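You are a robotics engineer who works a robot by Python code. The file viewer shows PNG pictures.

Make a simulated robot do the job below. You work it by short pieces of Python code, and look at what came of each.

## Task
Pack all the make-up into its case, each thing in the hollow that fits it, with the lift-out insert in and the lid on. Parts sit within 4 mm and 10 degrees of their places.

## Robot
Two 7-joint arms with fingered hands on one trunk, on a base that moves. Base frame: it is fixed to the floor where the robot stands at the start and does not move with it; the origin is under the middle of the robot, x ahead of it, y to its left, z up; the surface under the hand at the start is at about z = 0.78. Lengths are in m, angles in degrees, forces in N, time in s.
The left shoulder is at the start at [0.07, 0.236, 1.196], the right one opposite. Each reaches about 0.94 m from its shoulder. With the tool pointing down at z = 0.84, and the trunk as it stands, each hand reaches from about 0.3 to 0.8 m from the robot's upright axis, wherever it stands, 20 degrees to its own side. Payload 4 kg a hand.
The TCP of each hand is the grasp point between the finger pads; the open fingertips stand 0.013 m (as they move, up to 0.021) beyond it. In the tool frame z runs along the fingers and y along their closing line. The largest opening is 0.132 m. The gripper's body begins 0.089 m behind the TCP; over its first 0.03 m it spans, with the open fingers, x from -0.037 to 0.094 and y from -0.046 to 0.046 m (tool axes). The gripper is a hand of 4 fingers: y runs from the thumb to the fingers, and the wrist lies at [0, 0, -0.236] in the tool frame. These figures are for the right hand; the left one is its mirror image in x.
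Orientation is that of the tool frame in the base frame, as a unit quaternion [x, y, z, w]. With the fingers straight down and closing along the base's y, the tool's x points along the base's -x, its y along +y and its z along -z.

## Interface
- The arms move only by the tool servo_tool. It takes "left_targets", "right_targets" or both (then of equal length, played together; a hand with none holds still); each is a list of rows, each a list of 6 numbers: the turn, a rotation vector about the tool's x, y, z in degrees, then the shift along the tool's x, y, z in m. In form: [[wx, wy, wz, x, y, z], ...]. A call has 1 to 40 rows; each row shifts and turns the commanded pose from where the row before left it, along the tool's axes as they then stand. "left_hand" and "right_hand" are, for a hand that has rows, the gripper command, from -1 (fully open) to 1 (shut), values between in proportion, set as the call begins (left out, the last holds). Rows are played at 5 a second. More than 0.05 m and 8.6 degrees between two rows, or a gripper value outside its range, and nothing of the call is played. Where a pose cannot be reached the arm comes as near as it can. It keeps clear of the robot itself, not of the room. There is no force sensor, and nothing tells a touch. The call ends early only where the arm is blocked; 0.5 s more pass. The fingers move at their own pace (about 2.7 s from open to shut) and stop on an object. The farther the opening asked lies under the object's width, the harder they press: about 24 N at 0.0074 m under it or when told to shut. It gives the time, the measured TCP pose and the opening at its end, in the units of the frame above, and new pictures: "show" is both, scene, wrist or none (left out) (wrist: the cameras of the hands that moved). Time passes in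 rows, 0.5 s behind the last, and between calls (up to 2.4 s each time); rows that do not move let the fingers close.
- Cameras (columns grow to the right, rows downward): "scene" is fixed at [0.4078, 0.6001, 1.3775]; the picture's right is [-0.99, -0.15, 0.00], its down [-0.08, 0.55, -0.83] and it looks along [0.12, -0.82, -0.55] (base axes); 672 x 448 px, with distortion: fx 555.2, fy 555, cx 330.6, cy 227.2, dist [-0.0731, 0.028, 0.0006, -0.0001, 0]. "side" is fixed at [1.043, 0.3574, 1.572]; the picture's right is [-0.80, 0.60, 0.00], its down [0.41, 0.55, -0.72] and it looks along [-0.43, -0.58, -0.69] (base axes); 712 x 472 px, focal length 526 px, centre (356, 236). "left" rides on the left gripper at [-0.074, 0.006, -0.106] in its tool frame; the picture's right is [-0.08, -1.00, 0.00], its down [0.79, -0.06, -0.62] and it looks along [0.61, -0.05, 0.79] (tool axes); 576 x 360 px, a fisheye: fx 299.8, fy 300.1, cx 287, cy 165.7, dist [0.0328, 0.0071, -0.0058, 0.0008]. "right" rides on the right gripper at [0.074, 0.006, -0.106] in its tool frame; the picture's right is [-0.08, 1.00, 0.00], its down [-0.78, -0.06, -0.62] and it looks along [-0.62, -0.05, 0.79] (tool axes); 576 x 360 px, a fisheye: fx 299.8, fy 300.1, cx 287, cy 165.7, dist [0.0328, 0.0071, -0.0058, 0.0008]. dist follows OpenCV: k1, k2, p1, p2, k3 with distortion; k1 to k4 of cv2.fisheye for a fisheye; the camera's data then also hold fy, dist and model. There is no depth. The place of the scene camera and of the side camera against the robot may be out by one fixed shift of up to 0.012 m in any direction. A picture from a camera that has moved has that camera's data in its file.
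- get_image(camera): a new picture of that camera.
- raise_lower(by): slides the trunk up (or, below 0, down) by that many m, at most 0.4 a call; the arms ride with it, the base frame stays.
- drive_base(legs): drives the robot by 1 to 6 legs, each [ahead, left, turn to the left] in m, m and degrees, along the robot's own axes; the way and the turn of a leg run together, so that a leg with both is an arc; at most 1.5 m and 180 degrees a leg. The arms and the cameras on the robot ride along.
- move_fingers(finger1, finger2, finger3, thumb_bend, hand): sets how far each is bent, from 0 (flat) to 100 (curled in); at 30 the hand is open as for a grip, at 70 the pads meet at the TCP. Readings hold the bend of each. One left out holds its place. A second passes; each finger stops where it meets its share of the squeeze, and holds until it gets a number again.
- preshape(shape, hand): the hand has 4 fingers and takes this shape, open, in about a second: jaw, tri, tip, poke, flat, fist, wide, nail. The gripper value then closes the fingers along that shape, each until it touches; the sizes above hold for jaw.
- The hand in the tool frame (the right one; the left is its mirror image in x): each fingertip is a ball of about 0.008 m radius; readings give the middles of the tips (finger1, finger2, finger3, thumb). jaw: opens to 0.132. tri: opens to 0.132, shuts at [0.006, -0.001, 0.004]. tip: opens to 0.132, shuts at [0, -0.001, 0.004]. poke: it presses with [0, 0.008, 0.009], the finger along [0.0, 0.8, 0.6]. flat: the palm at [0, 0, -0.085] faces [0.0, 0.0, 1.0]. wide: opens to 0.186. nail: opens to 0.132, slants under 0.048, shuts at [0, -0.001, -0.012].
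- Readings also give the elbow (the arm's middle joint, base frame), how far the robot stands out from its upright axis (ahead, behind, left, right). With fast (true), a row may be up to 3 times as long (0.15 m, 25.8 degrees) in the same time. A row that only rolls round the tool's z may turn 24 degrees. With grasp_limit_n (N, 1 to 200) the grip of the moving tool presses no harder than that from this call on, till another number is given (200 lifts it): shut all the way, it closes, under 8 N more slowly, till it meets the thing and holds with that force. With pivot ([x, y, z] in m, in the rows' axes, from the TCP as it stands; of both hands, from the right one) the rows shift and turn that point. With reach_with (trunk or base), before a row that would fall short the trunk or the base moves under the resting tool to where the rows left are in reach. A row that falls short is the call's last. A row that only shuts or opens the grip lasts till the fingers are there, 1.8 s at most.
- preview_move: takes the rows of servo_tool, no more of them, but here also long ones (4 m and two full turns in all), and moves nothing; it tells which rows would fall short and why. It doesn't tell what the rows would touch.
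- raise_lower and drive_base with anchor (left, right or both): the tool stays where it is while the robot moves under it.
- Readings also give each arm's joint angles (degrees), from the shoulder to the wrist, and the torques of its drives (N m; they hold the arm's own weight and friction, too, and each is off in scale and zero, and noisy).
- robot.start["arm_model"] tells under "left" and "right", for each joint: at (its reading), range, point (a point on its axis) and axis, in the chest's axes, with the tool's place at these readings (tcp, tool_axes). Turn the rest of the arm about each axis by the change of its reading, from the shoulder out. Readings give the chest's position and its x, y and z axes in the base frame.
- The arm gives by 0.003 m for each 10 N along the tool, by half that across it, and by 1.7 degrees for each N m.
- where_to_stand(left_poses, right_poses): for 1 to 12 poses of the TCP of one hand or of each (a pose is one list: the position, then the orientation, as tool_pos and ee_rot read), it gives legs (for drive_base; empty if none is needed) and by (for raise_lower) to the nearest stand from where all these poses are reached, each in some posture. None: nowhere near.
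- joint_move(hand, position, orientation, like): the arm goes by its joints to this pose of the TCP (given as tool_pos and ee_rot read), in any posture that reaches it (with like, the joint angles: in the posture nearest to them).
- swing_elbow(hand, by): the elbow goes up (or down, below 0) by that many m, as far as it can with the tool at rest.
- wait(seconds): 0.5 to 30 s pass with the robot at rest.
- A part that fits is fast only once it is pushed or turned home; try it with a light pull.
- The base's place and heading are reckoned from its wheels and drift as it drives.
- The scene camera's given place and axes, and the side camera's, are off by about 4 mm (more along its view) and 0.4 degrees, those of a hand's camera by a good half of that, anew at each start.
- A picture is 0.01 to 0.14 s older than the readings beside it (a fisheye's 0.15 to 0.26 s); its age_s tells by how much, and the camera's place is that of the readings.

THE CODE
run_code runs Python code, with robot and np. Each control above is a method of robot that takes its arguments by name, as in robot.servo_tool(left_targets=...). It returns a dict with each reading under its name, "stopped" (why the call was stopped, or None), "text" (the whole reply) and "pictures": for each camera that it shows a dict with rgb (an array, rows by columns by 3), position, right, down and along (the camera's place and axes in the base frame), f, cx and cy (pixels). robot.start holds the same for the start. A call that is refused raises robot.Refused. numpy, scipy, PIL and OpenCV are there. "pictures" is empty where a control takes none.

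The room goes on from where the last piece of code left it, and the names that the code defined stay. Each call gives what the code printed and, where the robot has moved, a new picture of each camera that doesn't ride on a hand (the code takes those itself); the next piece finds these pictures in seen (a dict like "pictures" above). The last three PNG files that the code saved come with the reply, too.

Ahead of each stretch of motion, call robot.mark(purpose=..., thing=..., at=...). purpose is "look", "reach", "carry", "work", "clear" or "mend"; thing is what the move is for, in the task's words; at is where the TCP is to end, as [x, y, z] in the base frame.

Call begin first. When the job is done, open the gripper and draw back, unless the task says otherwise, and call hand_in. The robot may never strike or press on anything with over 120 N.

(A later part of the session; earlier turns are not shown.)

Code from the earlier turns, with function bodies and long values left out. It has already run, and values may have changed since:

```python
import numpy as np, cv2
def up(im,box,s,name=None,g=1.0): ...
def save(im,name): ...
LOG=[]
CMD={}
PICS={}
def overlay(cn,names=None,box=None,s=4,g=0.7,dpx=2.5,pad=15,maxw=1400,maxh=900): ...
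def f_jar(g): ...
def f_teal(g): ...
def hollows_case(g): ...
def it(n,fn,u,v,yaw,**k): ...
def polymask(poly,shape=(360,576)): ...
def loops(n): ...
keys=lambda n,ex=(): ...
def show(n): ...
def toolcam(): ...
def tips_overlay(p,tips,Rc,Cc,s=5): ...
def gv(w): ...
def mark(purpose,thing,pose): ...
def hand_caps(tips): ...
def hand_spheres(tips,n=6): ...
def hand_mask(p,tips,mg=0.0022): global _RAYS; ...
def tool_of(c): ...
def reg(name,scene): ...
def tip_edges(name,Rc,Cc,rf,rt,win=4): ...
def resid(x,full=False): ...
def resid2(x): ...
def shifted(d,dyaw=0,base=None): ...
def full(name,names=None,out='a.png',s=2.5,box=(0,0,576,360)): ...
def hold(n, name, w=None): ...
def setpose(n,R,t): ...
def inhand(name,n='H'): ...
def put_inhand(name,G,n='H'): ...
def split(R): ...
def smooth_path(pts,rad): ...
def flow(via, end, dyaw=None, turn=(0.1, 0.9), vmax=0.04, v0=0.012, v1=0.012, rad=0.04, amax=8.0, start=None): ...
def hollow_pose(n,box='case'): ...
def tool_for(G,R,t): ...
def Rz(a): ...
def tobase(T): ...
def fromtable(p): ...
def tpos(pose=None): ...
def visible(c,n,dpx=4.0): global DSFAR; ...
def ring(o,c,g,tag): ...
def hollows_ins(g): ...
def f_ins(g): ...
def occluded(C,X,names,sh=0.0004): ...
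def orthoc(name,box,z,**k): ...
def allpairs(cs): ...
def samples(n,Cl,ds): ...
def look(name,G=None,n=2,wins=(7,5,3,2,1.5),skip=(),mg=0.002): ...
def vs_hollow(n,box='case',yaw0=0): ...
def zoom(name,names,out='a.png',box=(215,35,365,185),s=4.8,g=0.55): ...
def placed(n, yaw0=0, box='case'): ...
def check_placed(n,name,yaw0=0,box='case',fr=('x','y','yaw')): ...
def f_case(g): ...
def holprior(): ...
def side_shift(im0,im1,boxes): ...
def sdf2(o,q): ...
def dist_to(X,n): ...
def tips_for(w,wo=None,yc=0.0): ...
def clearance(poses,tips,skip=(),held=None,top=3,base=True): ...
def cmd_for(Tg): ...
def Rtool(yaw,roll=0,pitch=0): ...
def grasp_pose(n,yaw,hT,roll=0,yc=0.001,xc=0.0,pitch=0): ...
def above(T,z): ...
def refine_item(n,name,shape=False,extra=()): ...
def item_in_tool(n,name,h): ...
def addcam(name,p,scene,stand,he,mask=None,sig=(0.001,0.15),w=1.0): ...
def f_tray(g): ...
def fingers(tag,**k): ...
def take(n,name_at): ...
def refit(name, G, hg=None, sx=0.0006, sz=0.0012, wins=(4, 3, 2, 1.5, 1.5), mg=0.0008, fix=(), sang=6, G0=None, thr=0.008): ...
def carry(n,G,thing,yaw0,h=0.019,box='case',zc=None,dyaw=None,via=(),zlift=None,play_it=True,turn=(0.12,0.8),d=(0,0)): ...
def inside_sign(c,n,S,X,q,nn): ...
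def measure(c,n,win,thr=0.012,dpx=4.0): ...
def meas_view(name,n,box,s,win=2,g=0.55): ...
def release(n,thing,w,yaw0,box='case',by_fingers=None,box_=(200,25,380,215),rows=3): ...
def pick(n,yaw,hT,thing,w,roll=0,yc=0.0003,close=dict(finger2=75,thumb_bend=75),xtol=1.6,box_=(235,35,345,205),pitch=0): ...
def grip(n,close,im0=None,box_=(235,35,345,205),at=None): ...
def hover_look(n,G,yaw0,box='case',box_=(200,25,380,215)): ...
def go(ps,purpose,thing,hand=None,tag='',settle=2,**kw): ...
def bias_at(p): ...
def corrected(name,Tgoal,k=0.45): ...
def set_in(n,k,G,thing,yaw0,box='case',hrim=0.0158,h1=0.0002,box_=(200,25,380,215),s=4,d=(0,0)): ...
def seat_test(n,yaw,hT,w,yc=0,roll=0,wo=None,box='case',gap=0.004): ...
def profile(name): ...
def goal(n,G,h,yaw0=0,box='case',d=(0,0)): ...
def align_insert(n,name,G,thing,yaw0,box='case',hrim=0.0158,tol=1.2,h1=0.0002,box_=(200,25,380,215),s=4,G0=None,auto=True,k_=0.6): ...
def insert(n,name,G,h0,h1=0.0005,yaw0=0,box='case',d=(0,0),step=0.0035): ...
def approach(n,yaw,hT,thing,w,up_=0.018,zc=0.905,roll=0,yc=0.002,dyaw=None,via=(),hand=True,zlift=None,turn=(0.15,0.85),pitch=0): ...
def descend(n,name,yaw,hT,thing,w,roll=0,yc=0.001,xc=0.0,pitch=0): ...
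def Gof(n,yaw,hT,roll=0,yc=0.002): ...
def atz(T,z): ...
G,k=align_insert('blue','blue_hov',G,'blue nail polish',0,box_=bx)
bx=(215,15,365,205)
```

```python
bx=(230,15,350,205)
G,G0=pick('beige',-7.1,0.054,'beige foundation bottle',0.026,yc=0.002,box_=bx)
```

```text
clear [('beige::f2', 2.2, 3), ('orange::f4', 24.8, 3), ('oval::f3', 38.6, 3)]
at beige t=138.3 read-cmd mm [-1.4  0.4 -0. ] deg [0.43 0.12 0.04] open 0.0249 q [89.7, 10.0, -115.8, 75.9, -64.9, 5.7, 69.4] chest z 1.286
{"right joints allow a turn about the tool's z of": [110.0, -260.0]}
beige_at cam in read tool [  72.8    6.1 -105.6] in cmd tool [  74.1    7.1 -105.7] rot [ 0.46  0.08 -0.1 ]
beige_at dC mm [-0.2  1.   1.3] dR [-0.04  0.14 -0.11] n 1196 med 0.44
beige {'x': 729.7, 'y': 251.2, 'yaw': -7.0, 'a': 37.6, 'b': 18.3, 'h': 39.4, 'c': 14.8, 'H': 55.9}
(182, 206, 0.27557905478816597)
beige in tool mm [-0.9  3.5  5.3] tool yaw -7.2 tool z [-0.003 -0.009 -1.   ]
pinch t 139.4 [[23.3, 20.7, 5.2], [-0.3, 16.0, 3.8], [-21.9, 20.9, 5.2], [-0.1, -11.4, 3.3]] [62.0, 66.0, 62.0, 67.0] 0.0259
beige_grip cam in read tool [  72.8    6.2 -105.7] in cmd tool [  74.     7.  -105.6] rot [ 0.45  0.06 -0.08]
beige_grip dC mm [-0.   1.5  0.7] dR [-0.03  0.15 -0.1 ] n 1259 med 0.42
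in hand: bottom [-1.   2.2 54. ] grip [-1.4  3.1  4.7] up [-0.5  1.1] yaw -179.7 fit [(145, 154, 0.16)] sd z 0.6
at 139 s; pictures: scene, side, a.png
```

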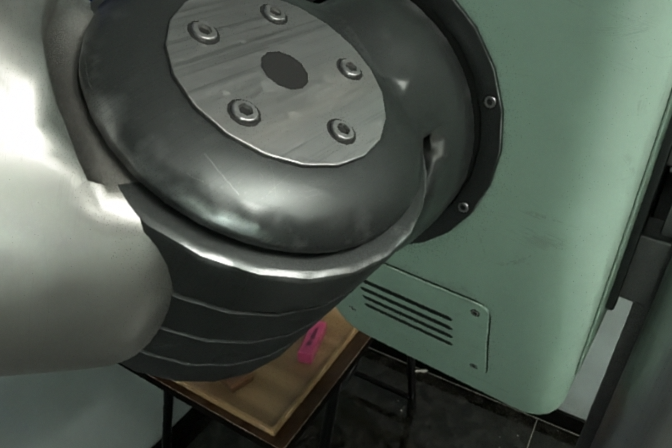

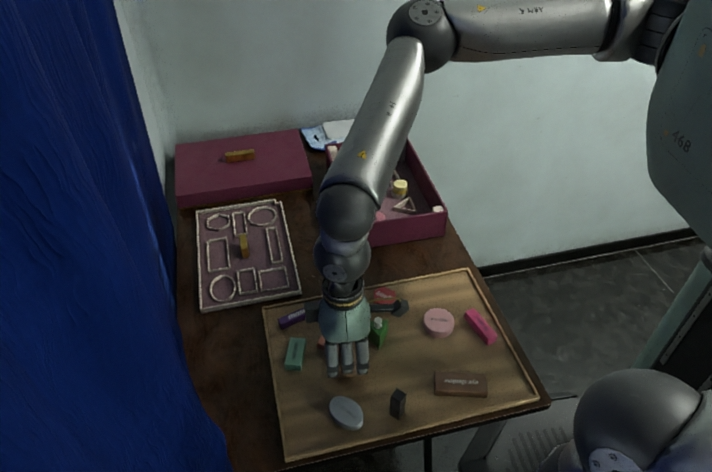

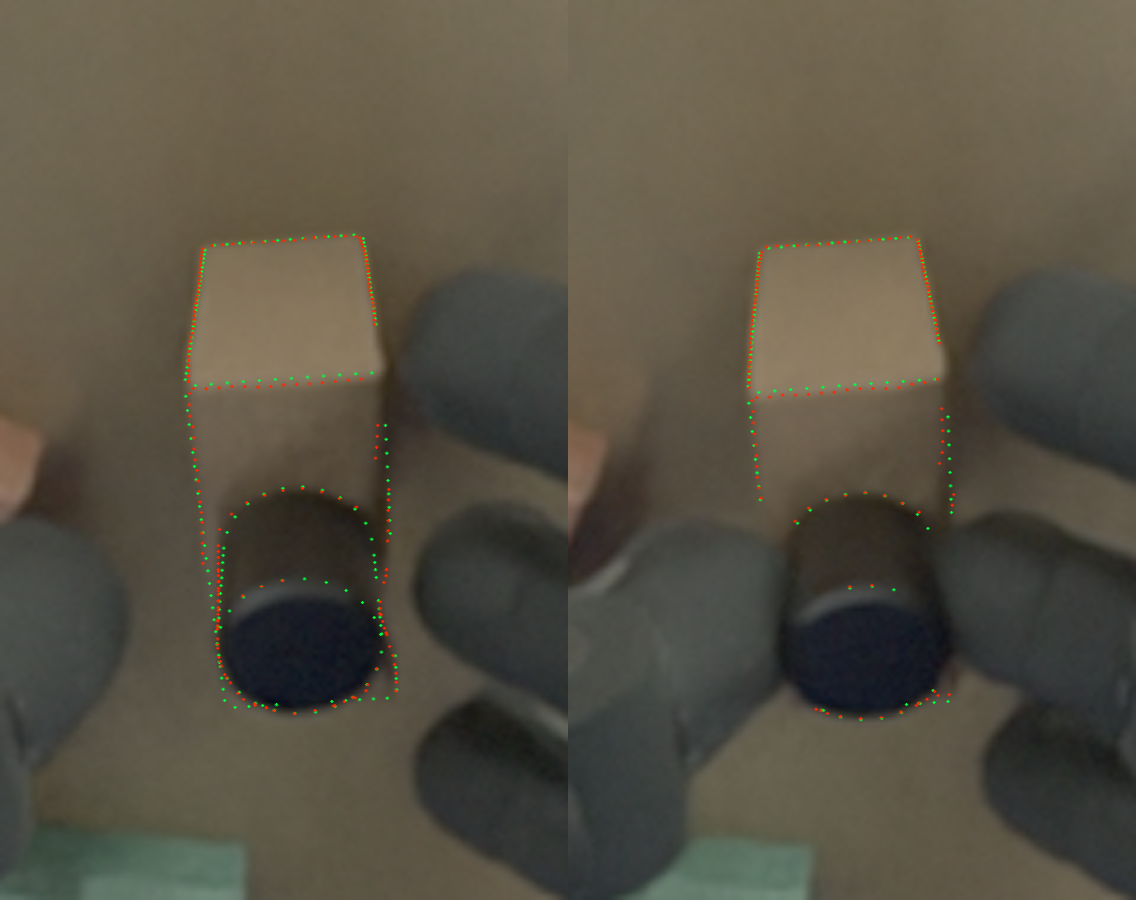

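```python
def carry_safe(n,G,thing,yaw0,box='case',minc=4,**kw):
    T=cmd_for(goal(n,G,kw.get('h',0.019),yaw0,box)); zc=kw.get('zc') or 0.8745+G[1][2]+0.004
    ps=flow([above(CMD['right'],kw.get('zlift') or zc)]+list(kw.get('via',()))+[above(T,zc)],T,dyaw=kw.get('dyaw'),turn=kw.get('turn',(0.12,0.8)),v0=0.01,v1=0.006,rad=0.035)
    cl=clearance(ps[1:],LOG[-1]['right_fingertips'],held=(G,'H'),skip=('tray',),top=4)
    if cl[0][1]<minc: print(cl); raise RuntimeError('too close')
    return carry(n,G,thing,yaw0,box=box,**kw)
carry_safe('beige',G,'beige foundation bottle',-90,h=0.0185)
bx=(215,0,365,205)
G,d=hover_look('beige',G,-90,box_=bx)
```

```text
22 end yaw -90.4 [-1.1 -0.5 -0. ] clear [('case:beige:held', 5.0, 20), ('yellow_p::held', 21.4, 19), ('blue_p::held', 22.8, 20), ('case:key:held', 23.9, 10)]
seated [('case:wall:f4', 13.1, 0), ('yellow_p::f1', 18.0, 0), ('blue_p::f3', 25.2, 0)]
hover beige t=144.9 read-cmd mm [-0.1  0.7  0.1] deg [ 0.09 -0.08 -0.21] open 0.0258 q [95.8, 89.3, -116.9, 99.5, -68.0, -3.9, 94.7] chest z 1.2889
{"right joints allow a turn about the tool's z of": [70.0, -260.0]}
beige_hov cam in read tool [  74.3    3.6 -107.4] in cmd tool [  75.1    3.5 -107.3] rot [ 0.08  0.16 -0.27]
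beige_hov dC mm [-1.4 -0.3  0.2] dR [-0.15  0.1  -0.01] n 777 med 0.59
in hand: bottom [-1.   2.2 53.6] grip [-1.7  3.1  4.7] up [-0.8  1. ] yaw -179.1 fit [(150, 151, 0.24)] sd z 0.4
beige vs hollow mm [-1.9  0.5 18.8] yaw -0.4 tilt 0.2 0.3
at 145 s; pictures: scene, side, a.png
```

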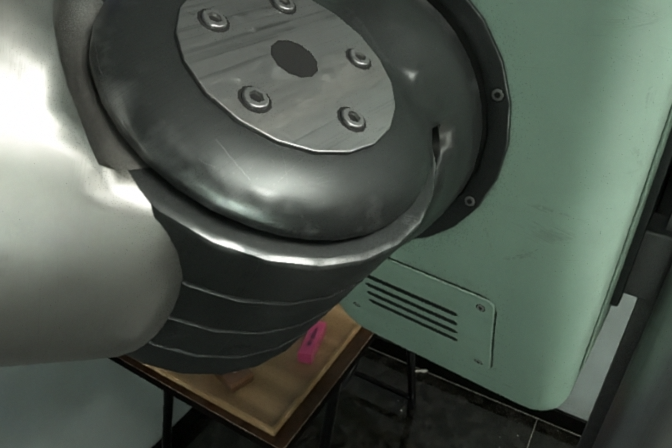

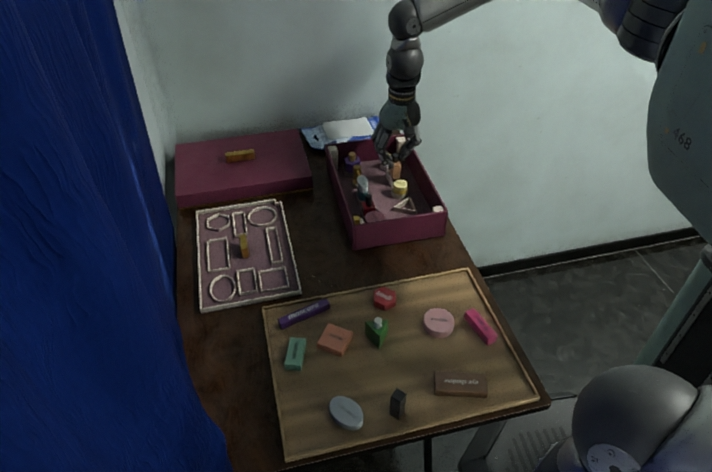

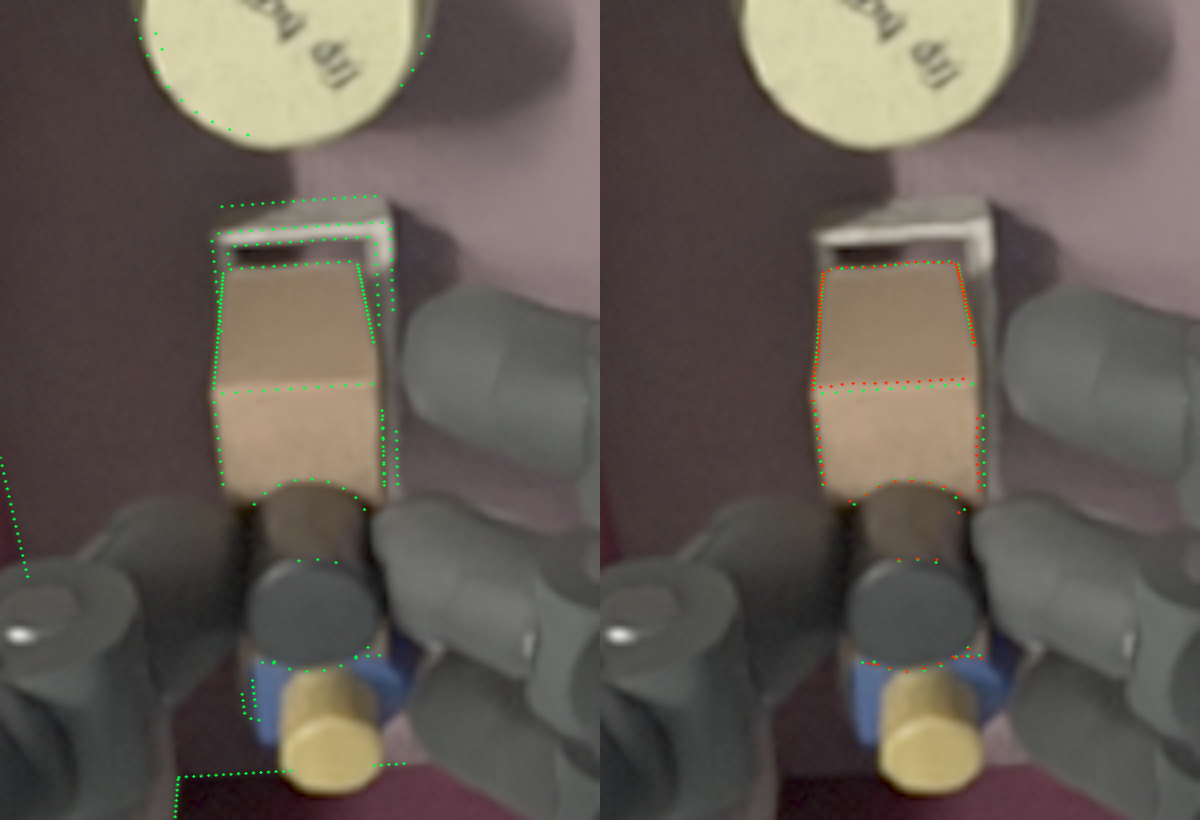

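```python
G,k=align_insert('beige','beige_hov',G,'beige foundation bottle',-90,box_=bx,tol=1.0)
```

```text
rim beige t=145.8 read-cmd mm [-1.5  0.6  0.6] deg [-0.05 -0.02  0.26] open 0.0258 q [95.5, 89.1, -117.1, 99.5, -67.3, -4.3, 94.8] chest z 1.2889
{"right joints allow a turn about the tool's z of": [70.0, -260.0]}
beige_rim cam in read tool [  74.4    6.4 -107.1] in cmd tool [  75.     5.2 -107.8] rot [-0.   -0.09  0.22]
beige_rim dC mm [-0.5  0.9  1. ] dR [-0.06  0.08  0.02] n 785 med 0.59
in hand: bottom [-0.7  2.8 53.1] grip [-1.5  2.8  4.5] up [-1.  0.] yaw -178.9 fit [(149, 151, 0.36)] sd z 0.5
beige vs hollow mm [ 1.2  1.3 17.6] yaw -0.6 tilt -0.1 -1.0
NOT SET IN
at 146 s; pictures: scene, side, a.png
```

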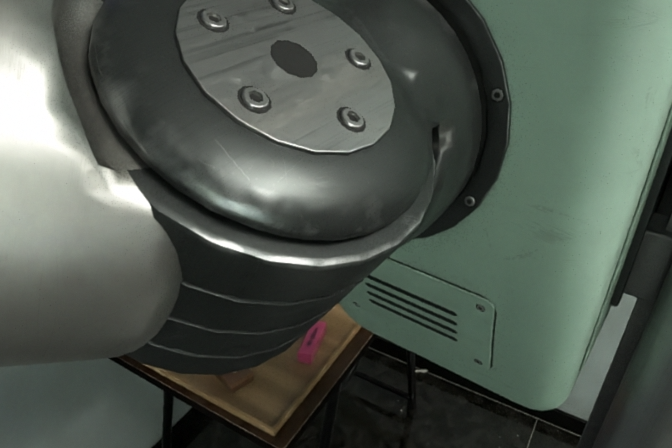

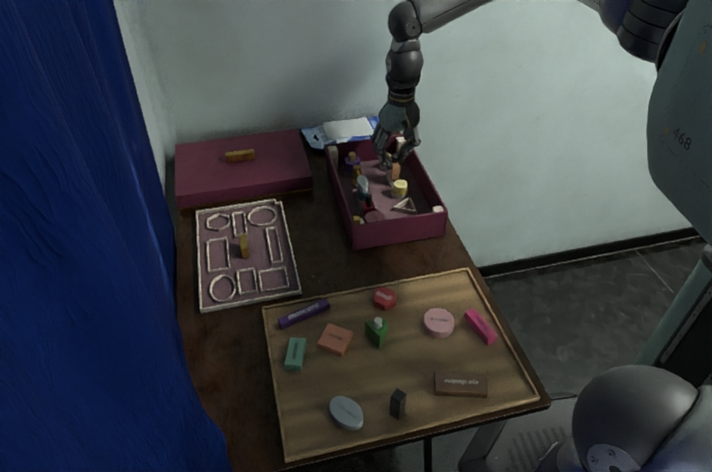

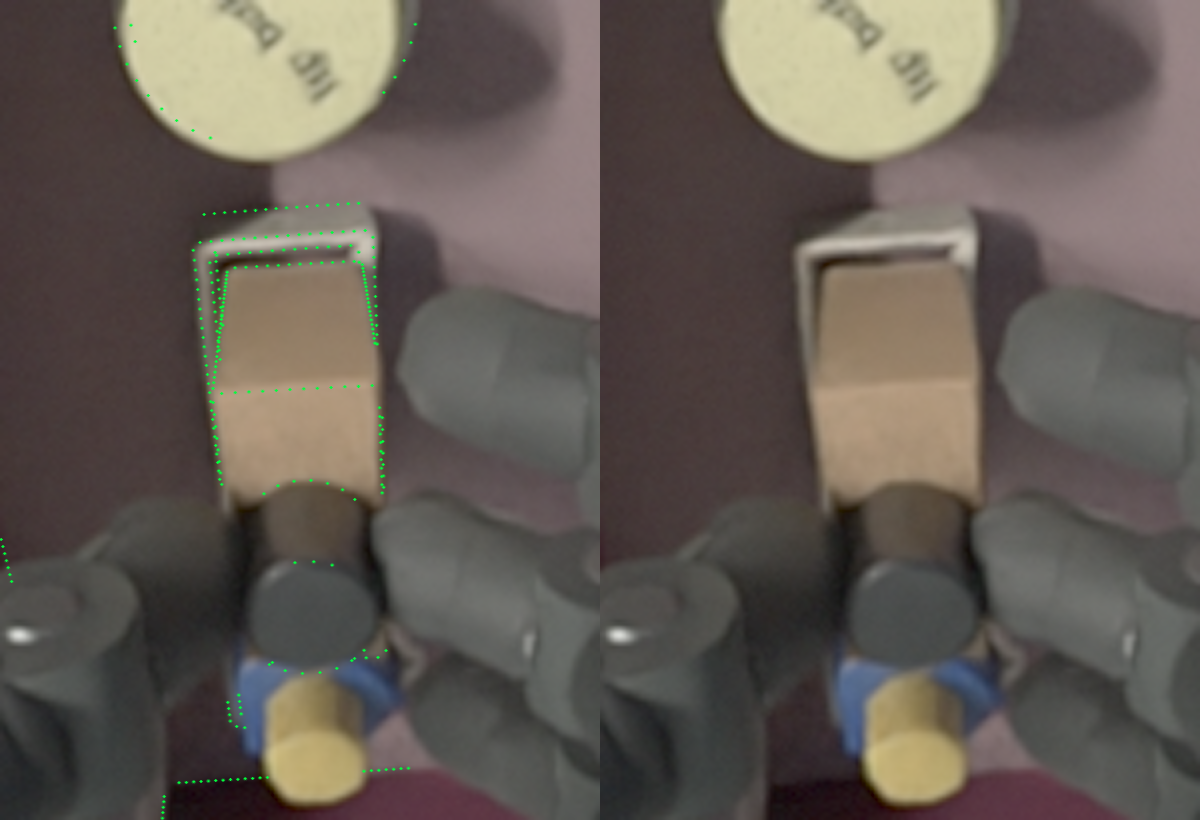

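```python
G=set_in('beige',k,G,'beige foundation bottle',-90,hrim=0.0162,box_=bx)
```

```text
in beige t=147.5 read-cmd mm [-3.1  0.9  2.1] deg [-0.01  0.02  0.32] open 0.0258 q [93.2, 87.1, -118.2, 97.4, -64.9, -3.8, 94.4] chest z 1.2889
{"right joints allow a turn about the tool's z of": [70.0, -260.0]}
beige_in cam in read tool [  72.4    6.9 -106. ] in cmd tool [  73.1    4.3 -108.2] rot [ 0.03 -0.07  0.15]
beige_in dC mm [-1.9  1.4  0.7] dR [0.03 0.16 0.08] n 789 med 0.62
if unmoved in the hand: beige vs hollow mm [-2.2  0.4  0.5] yaw 0.0 tilt -0.1 0.2
in hand: bottom [-0.4  3.9 53. ] grip [-1.3  3.2  4.9] up [-1.  -0.8] yaw -178.3 fit [(103, 119, 0.55)] sd z 0.6
beige vs hollow mm [-1.1  0.7  0.7] yaw -0.5 tilt -0.0 -0.6
at 148 s; pictures: scene, side, b.png
```

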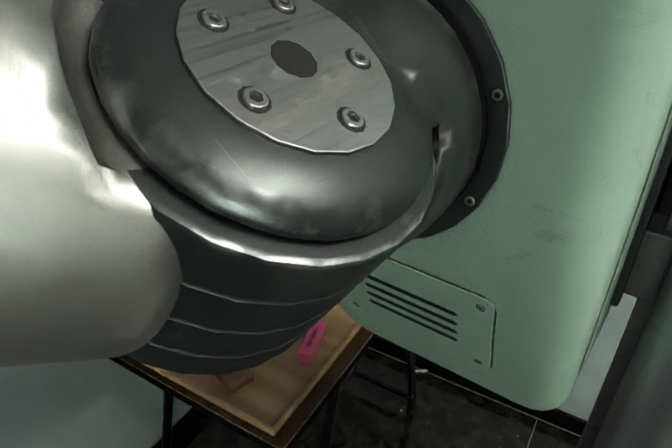

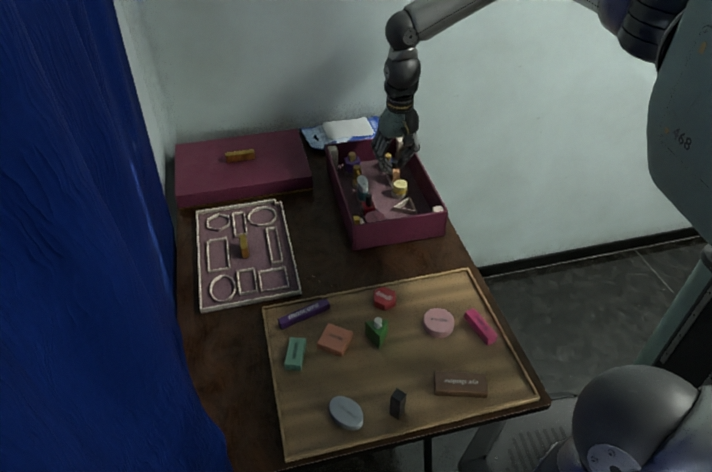

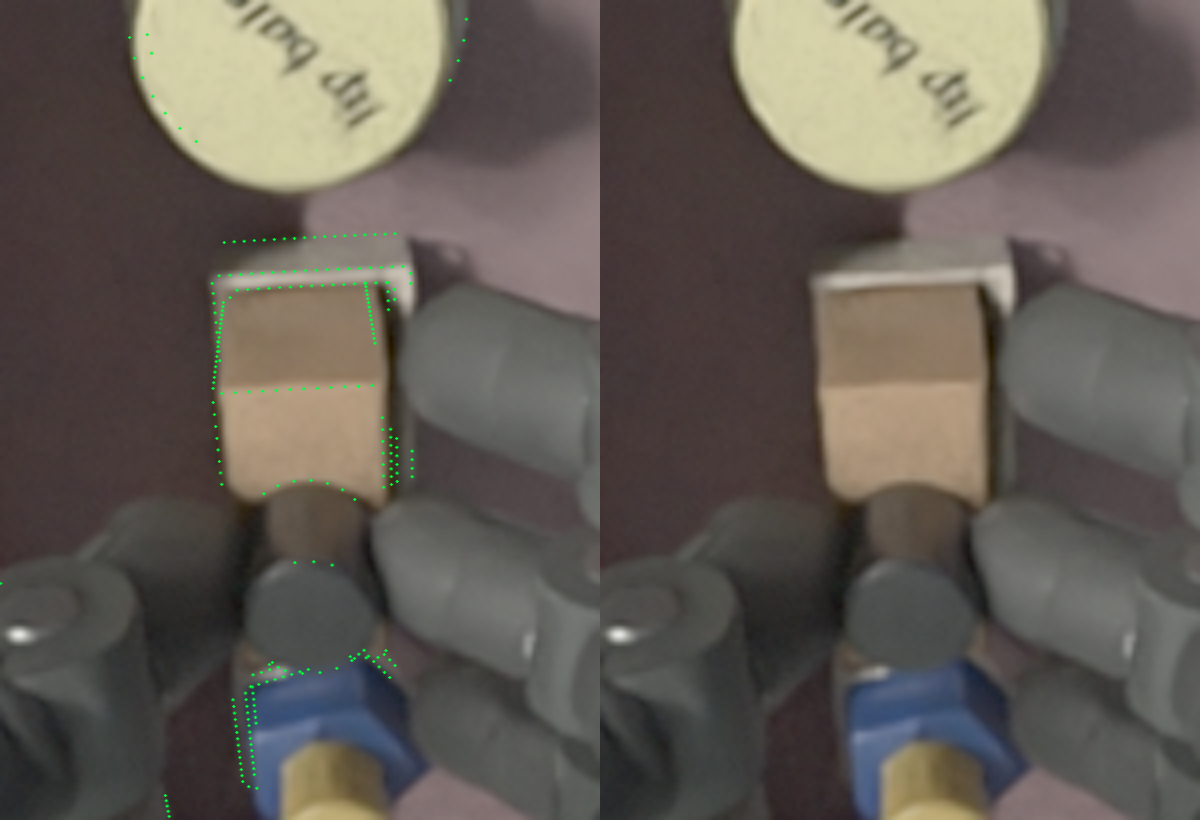

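```python
release('beige','beige foundation bottle',0.026,-90,box_=bx)
show('green')
```

```text
release beige t=148.6 read-cmd mm [-2.9  0.9  2.2] deg [-0.01  0.02  0.32] open 0.0233 q [93.2, 87.1, -118.2, 97.5, -64.9, -3.8, 94.4] chest z 1.2889
{"right joints allow a turn about the tool's z of": [70.0, -260.0]}
[[22.9, 23.8, 6.2], [-0.2, 20.2, 4.0], [-22.0, 24.2, 5.6], [0.0, -16.9, 3.1]]
beige_rel cam in read tool [  72.4    6.8 -106. ] in cmd tool [  73.3    4.3 -108.3] rot [ 0.01 -0.07  0.15]
beige_rel dC mm [-1.4  1.3  0.6] dR [-0.01  0.1   0.06] n 894 med 0.57
beige placed: off mm [-0.5  0.3  0. ] yaw 1.6 tilt 0.0 0.0 [(137, 174, 0.514762591569497)]
green {'x': 658.5, 'y': 196.0, 'yaw': 83.2, 'R': 24.0, 'h': 39.6, 'c': 13.3, 'H': 55.5}
at 149 s; pictures: scene, side, c.png
```

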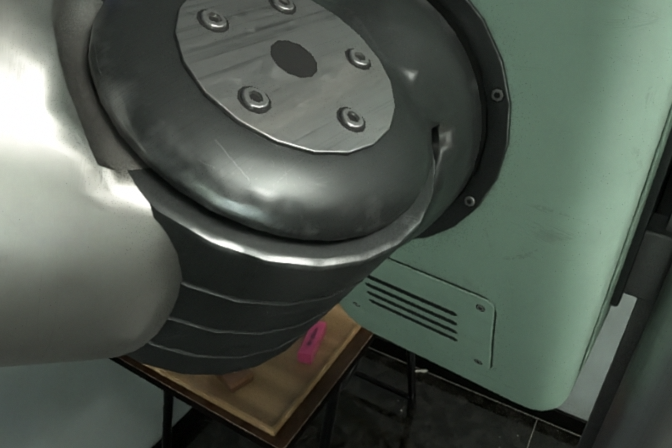

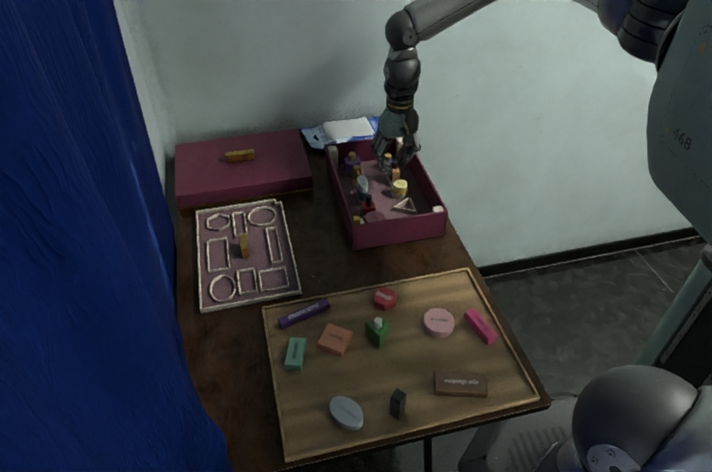

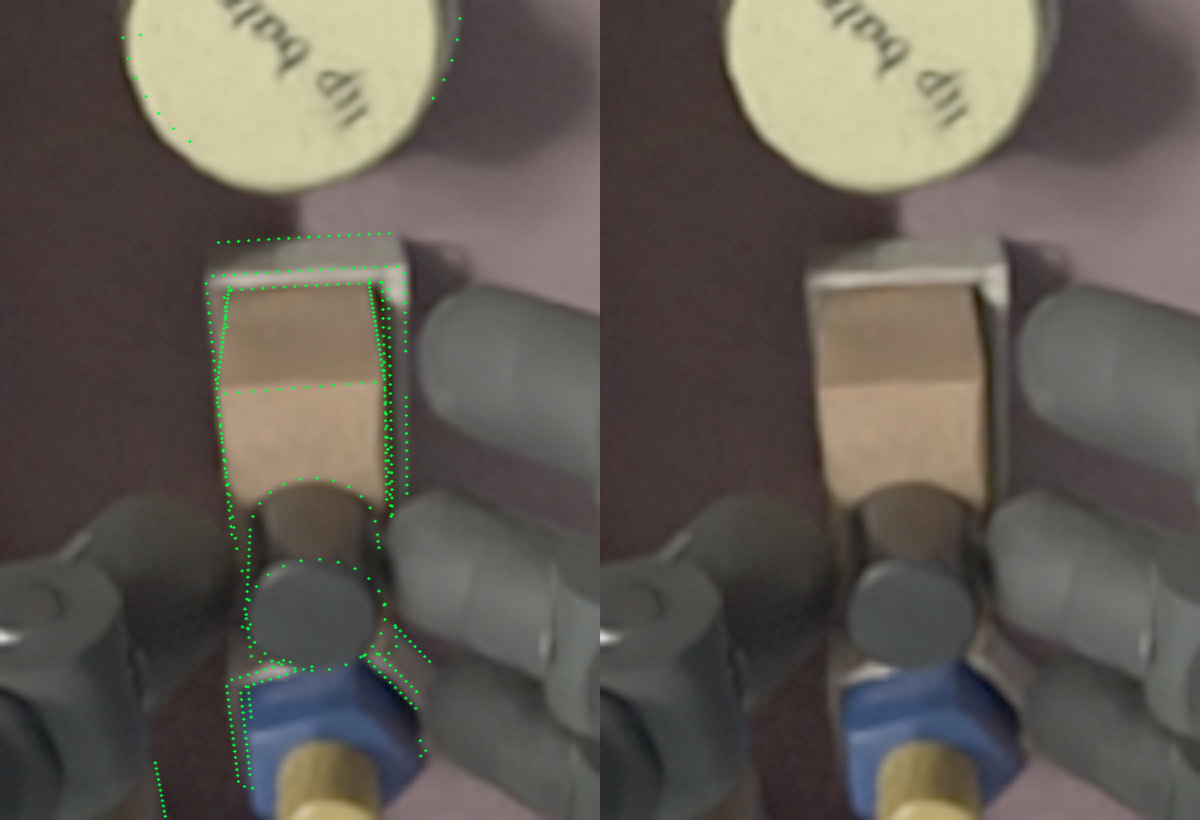

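```python
approach('green',-36.8,0.054,'green triangular bottle',0.026,hand=False,zc=0.905)
bx=(205,15,375,205)
save(np.hstack([overlay('green_pre',['green'],bx,4,g=0.7),meas_view('green_pre','green',bx,4)]),'a.png')
```

```text
18 clear [('green::f2', 7.9, 15), ('case:key:f3', 38.1, 6), ('case:wall:f2', 40.1, 5), ('case:wall:f1', 43.7, 4)] | at grasp [('orange::f3', 30.2, 0), ('blush::f4', 43.8, 0), ('pinkround::f4', 74.0, 0)]
pre green t=153.3 read-cmd mm [-1.   0.1  0.1] deg [ 0.45 -0.13  0.15] open 0.0257 q [92.1, 24.6, -113.8, 99.1, -67.4, -1.9, 105.7] chest z 1.2835
{"right joints allow a turn about the tool's z of": [70.0, -290.0]}
green_pre cam in read tool [  74.     4.3 -107. ] in cmd tool [  75.1    4.7 -106.9] rot [ 0.37 -0.25  0.07]
green_pre dC mm [-0.2  2.9  0.1] dR [-0.02  0.16  0.07] n 1471 med 0.4
green {'x': 658.4, 'y': 195.9, 'yaw': 83.4, 'R': 23.9, 'h': 39.7, 'c': 13.8, 'H': 55.3}
(194, 202, 0.3662166610548877)
green in tool mm [-2.   2.2 23.2] tool yaw -36.8 tool z [-0.002 -0.012 -1.   ]
at 153 s; pictures: scene, side, a.png
```

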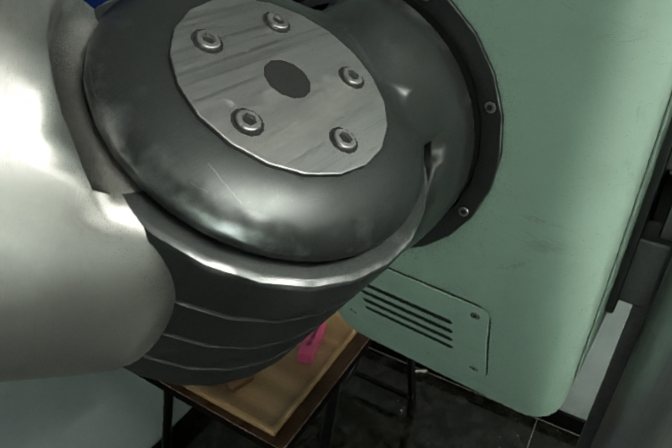

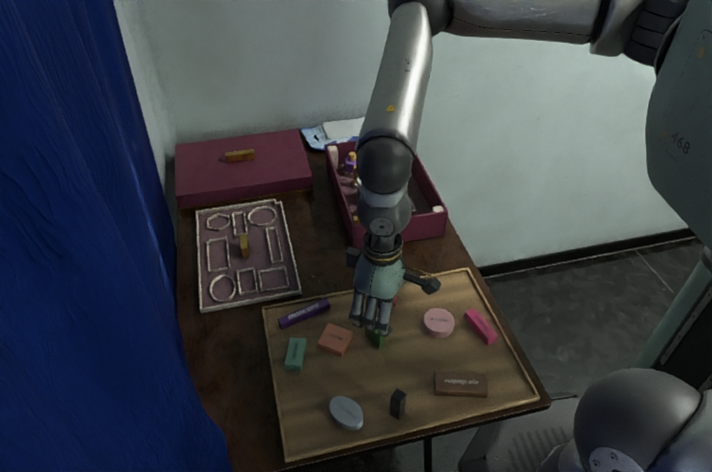

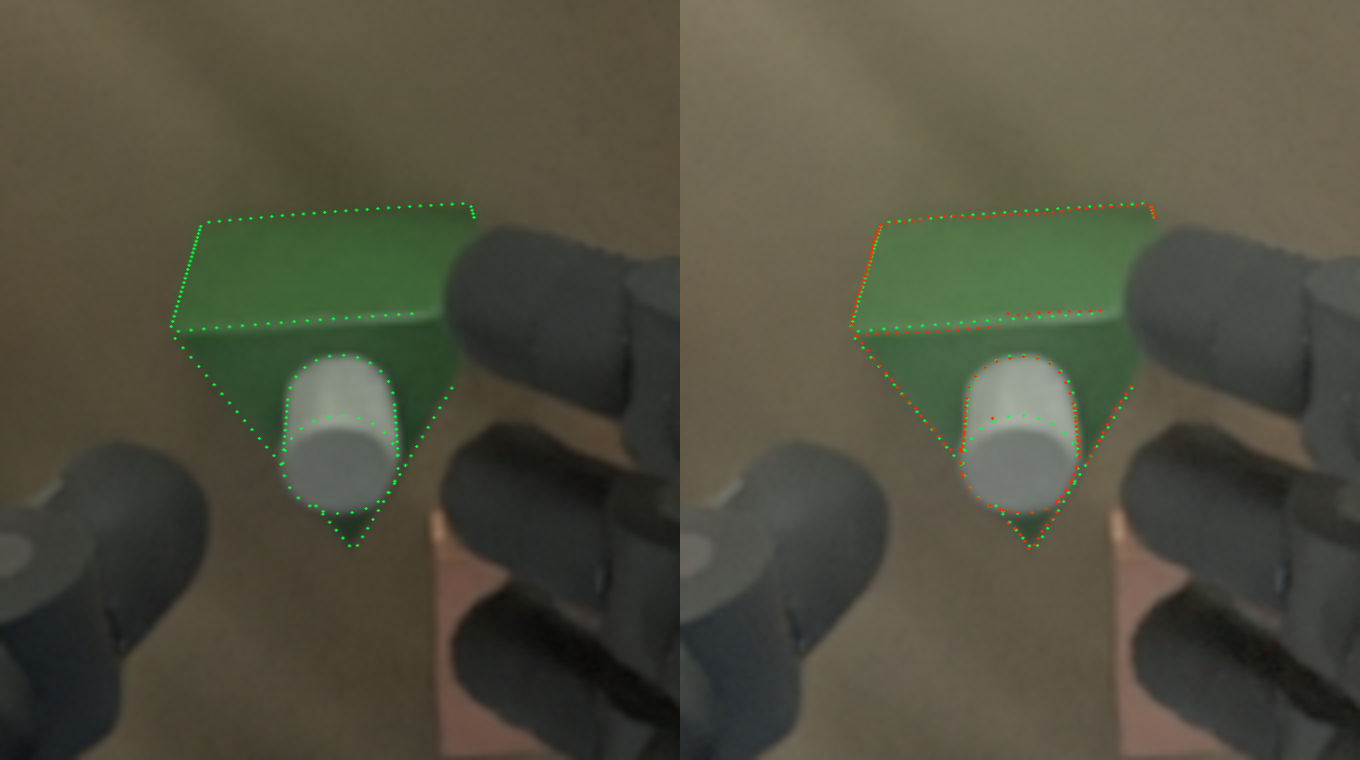

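```python
bx=(215,15,365,205)
G,G0=pick('green',-36.6,0.054,'green triangular bottle',0.026,yc=0.0015,box_=bx)
```

```text
clear [('green::f2', 1.9, 3), ('orange::f3', 29.3, 3), ('blush::f4', 43.4, 3)]
at green t=154.6 read-cmd mm [-0.8  0.2  0.2] deg [-0.01  0.03  0.36] open 0.0257 q [90.0, 24.6, -114.4, 97.5, -65.5, -3.2, 104.2] chest z 1.2835
{"right joints allow a turn about the tool's z of": [70.0, -290.0]}
green_at cam in read tool [  73.5    5.3 -105.8] in cmd tool [  74.2    5.4 -106. ] rot [0.13 0.14 0.23]
green_at dC mm [-0.6  1.4 -0.4] dR [-0.13 -0.02  0.02] n 1319 med 0.46
green {'x': 658.3, 'y': 195.9, 'yaw': 83.3, 'R': 24.0, 'h': 39.5, 'c': 13.9, 'H': 55.2}
(178, 193, 0.36493169347122123)
green in tool mm [-0.5  2.4  3.9] tool yaw -36.8 tool z [-0.001 -0.001 -1.   ]
pinch t 155.6 [[23.3, 21.5, 5.1], [-0.3, 13.8, 4.6], [-23.0, 21.0, 4.6], [-0.1, -13.2, 3.7]] [62.0, 67.0, 62.0, 68.0] 0.0261
green_grip cam in read tool [  74.3    4.7 -106.9] in cmd tool [  74.4    5.3 -107.2] rot [0.   0.11 0.2 ]
green_grip dC mm [-0.4  1.3  0.1] dR [-0.16 -0.01 -0.05] n 1313 med 0.43
in hand: bottom [ 2.3  0.4 53.9] grip [2.  1.6 6. ] up [-0.3  1.4] yaw 56.7 fit [(139, 158, 0.16)] sd z 0.6
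at 156 s; pictures: scene, side, a.png
```

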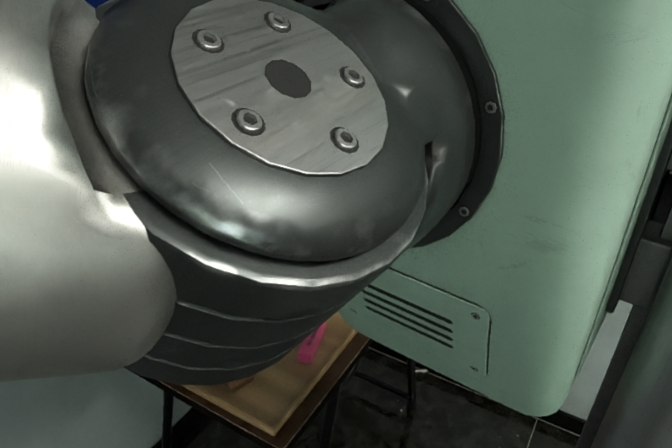

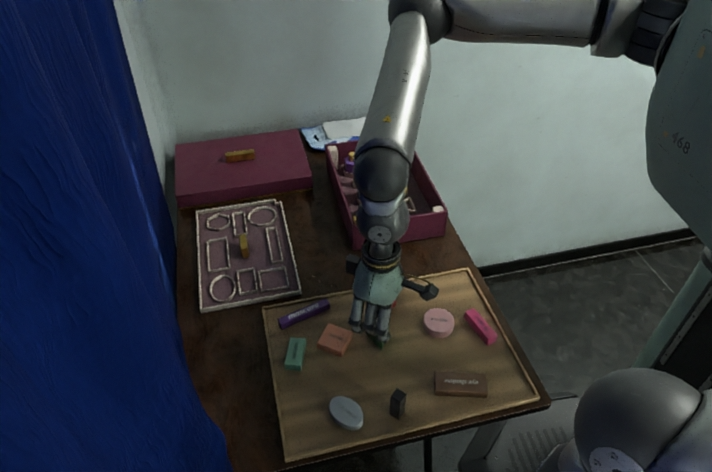

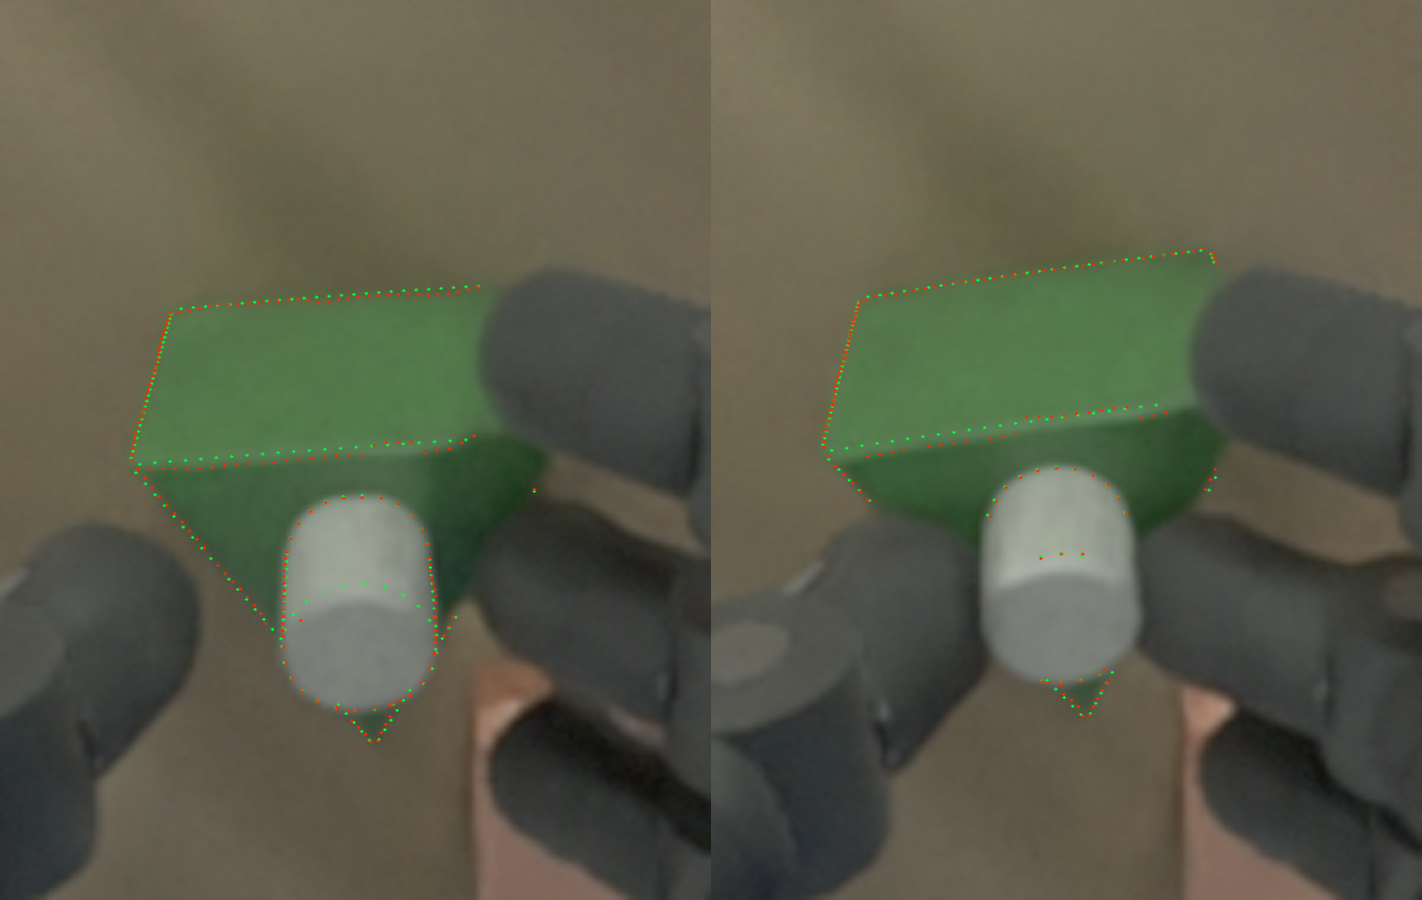

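```python
r=robot.preview_move(right_targets=[[0,0,0,0,0,0]]) if False else None
look('green_grip2',G); G2=refit('green_grip2',G,sx=0.0012)
a=PICS['green_grip']['rgb'][15:205,215:365]; b=PICS['green_grip2']['rgb'][15:205,215:365]
save(np.hstack([up(a,5),up(b,5)]),'a.png')
print(PICS['green_grip2']['read']['right_fingertips'],PICS['green_grip2']['read'].get('time'),PICS['green_grip']['read'].get('time'))
```

```text
green_grip2 cam in read tool [  74.3    4.7 -106.9] in cmd tool [  74.4    5.3 -107.2] rot [0.   0.11 0.2 ]
green_grip2 dC mm [-0.4  1.3  0.1] dR [-0.16 -0.   -0.06] n 1327 med 0.45
in hand: bottom [ 2.3  0.4 53.7] grip [2.2 1.7 4.9] up [-0.2  1.5] yaw 56.5 fit [(137, 159, 0.18)] sd z 0.6
Traceback (most recent call last):
  File "code97", line 4, in <module>
    save(np.hstack([up(a,5),up(b,5)]),'a.png')
                    ~~^^^^^
TypeError: up() missing 1 required positional argument: 's'
at 156 s; pictures: none, as the robot has not moved
```

```python
G=G2
carry_safe('green',G,'green triangular bottle',120,h=0.0185)
bx=(205,0,375,205)
G,d=hover_look('green',G,120,box_=bx)
```

```text
17 end yaw -4.2 [-1.5 -0.2 -0. ] clear [('case:green:held', 4.8, 15), ('yellow_p::held', 19.6, 14), ('case:wall:held', 27.5, 8), ('orange::held', 28.5, 0)]
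seated [('yellow_p::f4', 21.0, 0), ('case:wall:f1', 25.3, 0), ('jar_p::f3', 43.7, 0)]
hover green t=160.1 read-cmd mm [-1.  -0.8 -0.5] deg [-0.1   0.21  0.2 ] open 0.0257 q [102.9, 84.0, -126.1, 113.5, -67.1, -6.4, 26.8] chest z 1.2851
{"right joints allow a turn about the tool's z of": [140.0, -200.0]}
green_hov cam in read tool [  73.9    6.2 -105.4] in cmd tool [  74.4    5.3 -105.2] rot [-0.12  0.11  0.12]
green_hov dC mm [-1.4 -0.3 -0. ] dR [-0.26 -0.01 -0.03] n 2005 med 0.5
in hand: bottom [ 2.7  1.6 53.8] grip [2.2 2.8 5.1] up [-0.6  1.4] yaw 57.7 fit [(153, 155, 0.21)] sd z 0.5
green vs hollow mm [-0.9 -1.1 16.9] yaw -1.3 tilt -0.2 0.3
at 160 s; pictures: scene, side, a.png
```

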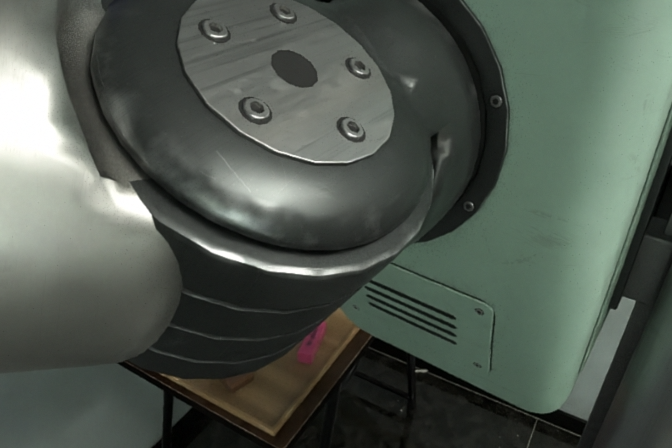

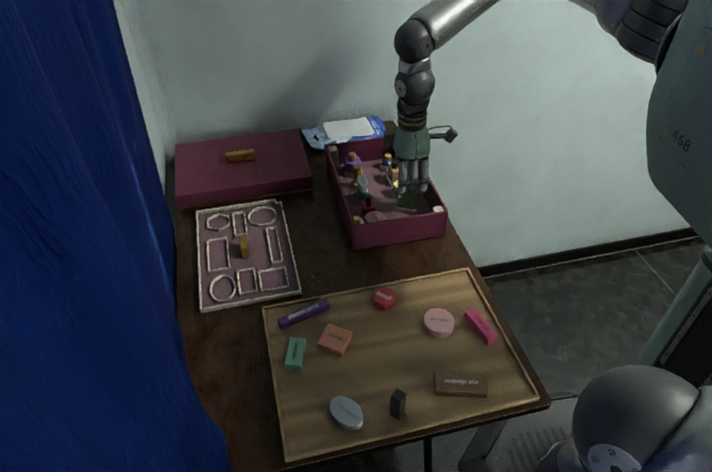

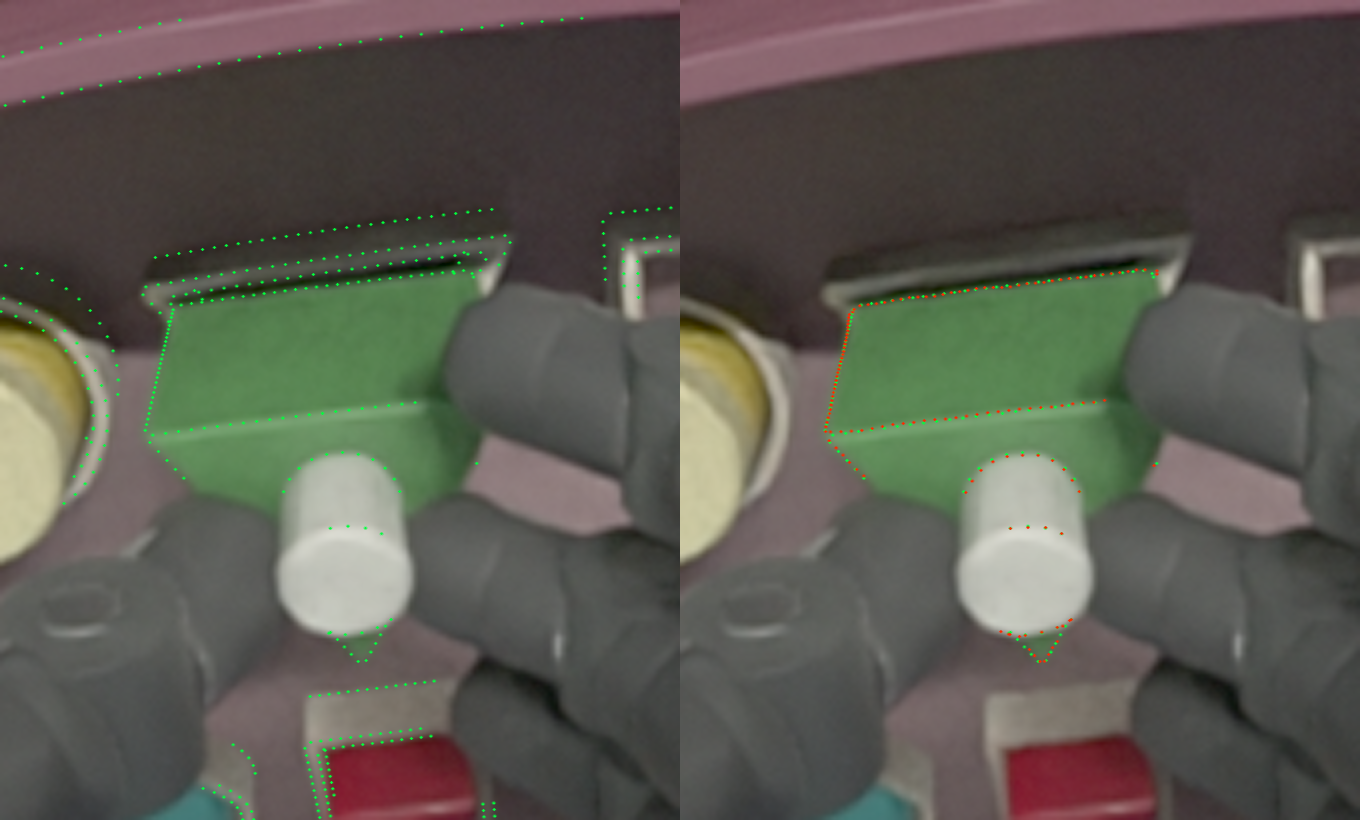

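```python
G,k=align_insert('green','green_hov',G,'green triangular bottle',120,box_=bx,tol=1.1,hrim=0.0155,k_=0.5)
```

```text
rim green t=161.0 read-cmd mm [ 0.1  0.4 -1.9] deg [-0.08 -0.04 -0.19] open 0.0257 q [102.5, 84.0, -126.1, 113.7, -66.3, -7.0, 25.3] chest z 1.2851
{"right joints allow a turn about the tool's z of": [140.0, -200.0]}
green_rim cam in read tool [  74.9    6.3 -107.8] in cmd tool [  75.     6.2 -105.9] rot [ 0.09 -0.15 -0.17]
green_rim dC mm [-1.1  1.2 -0.6] dR [-0.19 -0.02 -0.09] n 2057 med 0.53
in hand: bottom [ 2.8  1.7 53.8] grip [2.3 2.8 4.9] up [-0.6  1.3] yaw 57.8 fit [(152, 155, 0.23)] sd z 0.5
green vs hollow mm [ 0.5  0.8 14.9] yaw 0.0 tilt -0.1 -0.3
in green t=162.5 read-cmd mm [-0.2  0.9  1.1] deg [-0.2  -0.15 -0.2 ] open 0.0257 q [100.4, 83.2, -126.8, 112.5, -63.5, -7.6, 24.5] chest z 1.2851
{"right joints allow a turn about the tool's z of": [140.0, -190.0]}
green_in cam in read tool [  75.5    4.4 -106.3] in cmd tool [  76.     4.7 -107.2] rot [ 0.02 -0.26 -0.2 ]
green_in dC mm [-1.1  1.8  1.4] dR [-0.12 -0.02 -0.12] n 2070 med 0.53
if unmoved in the hand: green vs hollow mm [-0.   0.   2.2] yaw 0.0 tilt -0.1 -0.3
in hand: bottom [ 2.8  1.7 53.9] grip [2.2 2.7 5.2] up [-0.7  1.2] yaw 57.6 fit [(108, 111, 0.33)] sd z 0.5
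green vs hollow mm [-0.   0.1  2.1] yaw 0.2 tilt -0.0 -0.2
at 163 s; pictures: scene, side, a.png, b.png
```

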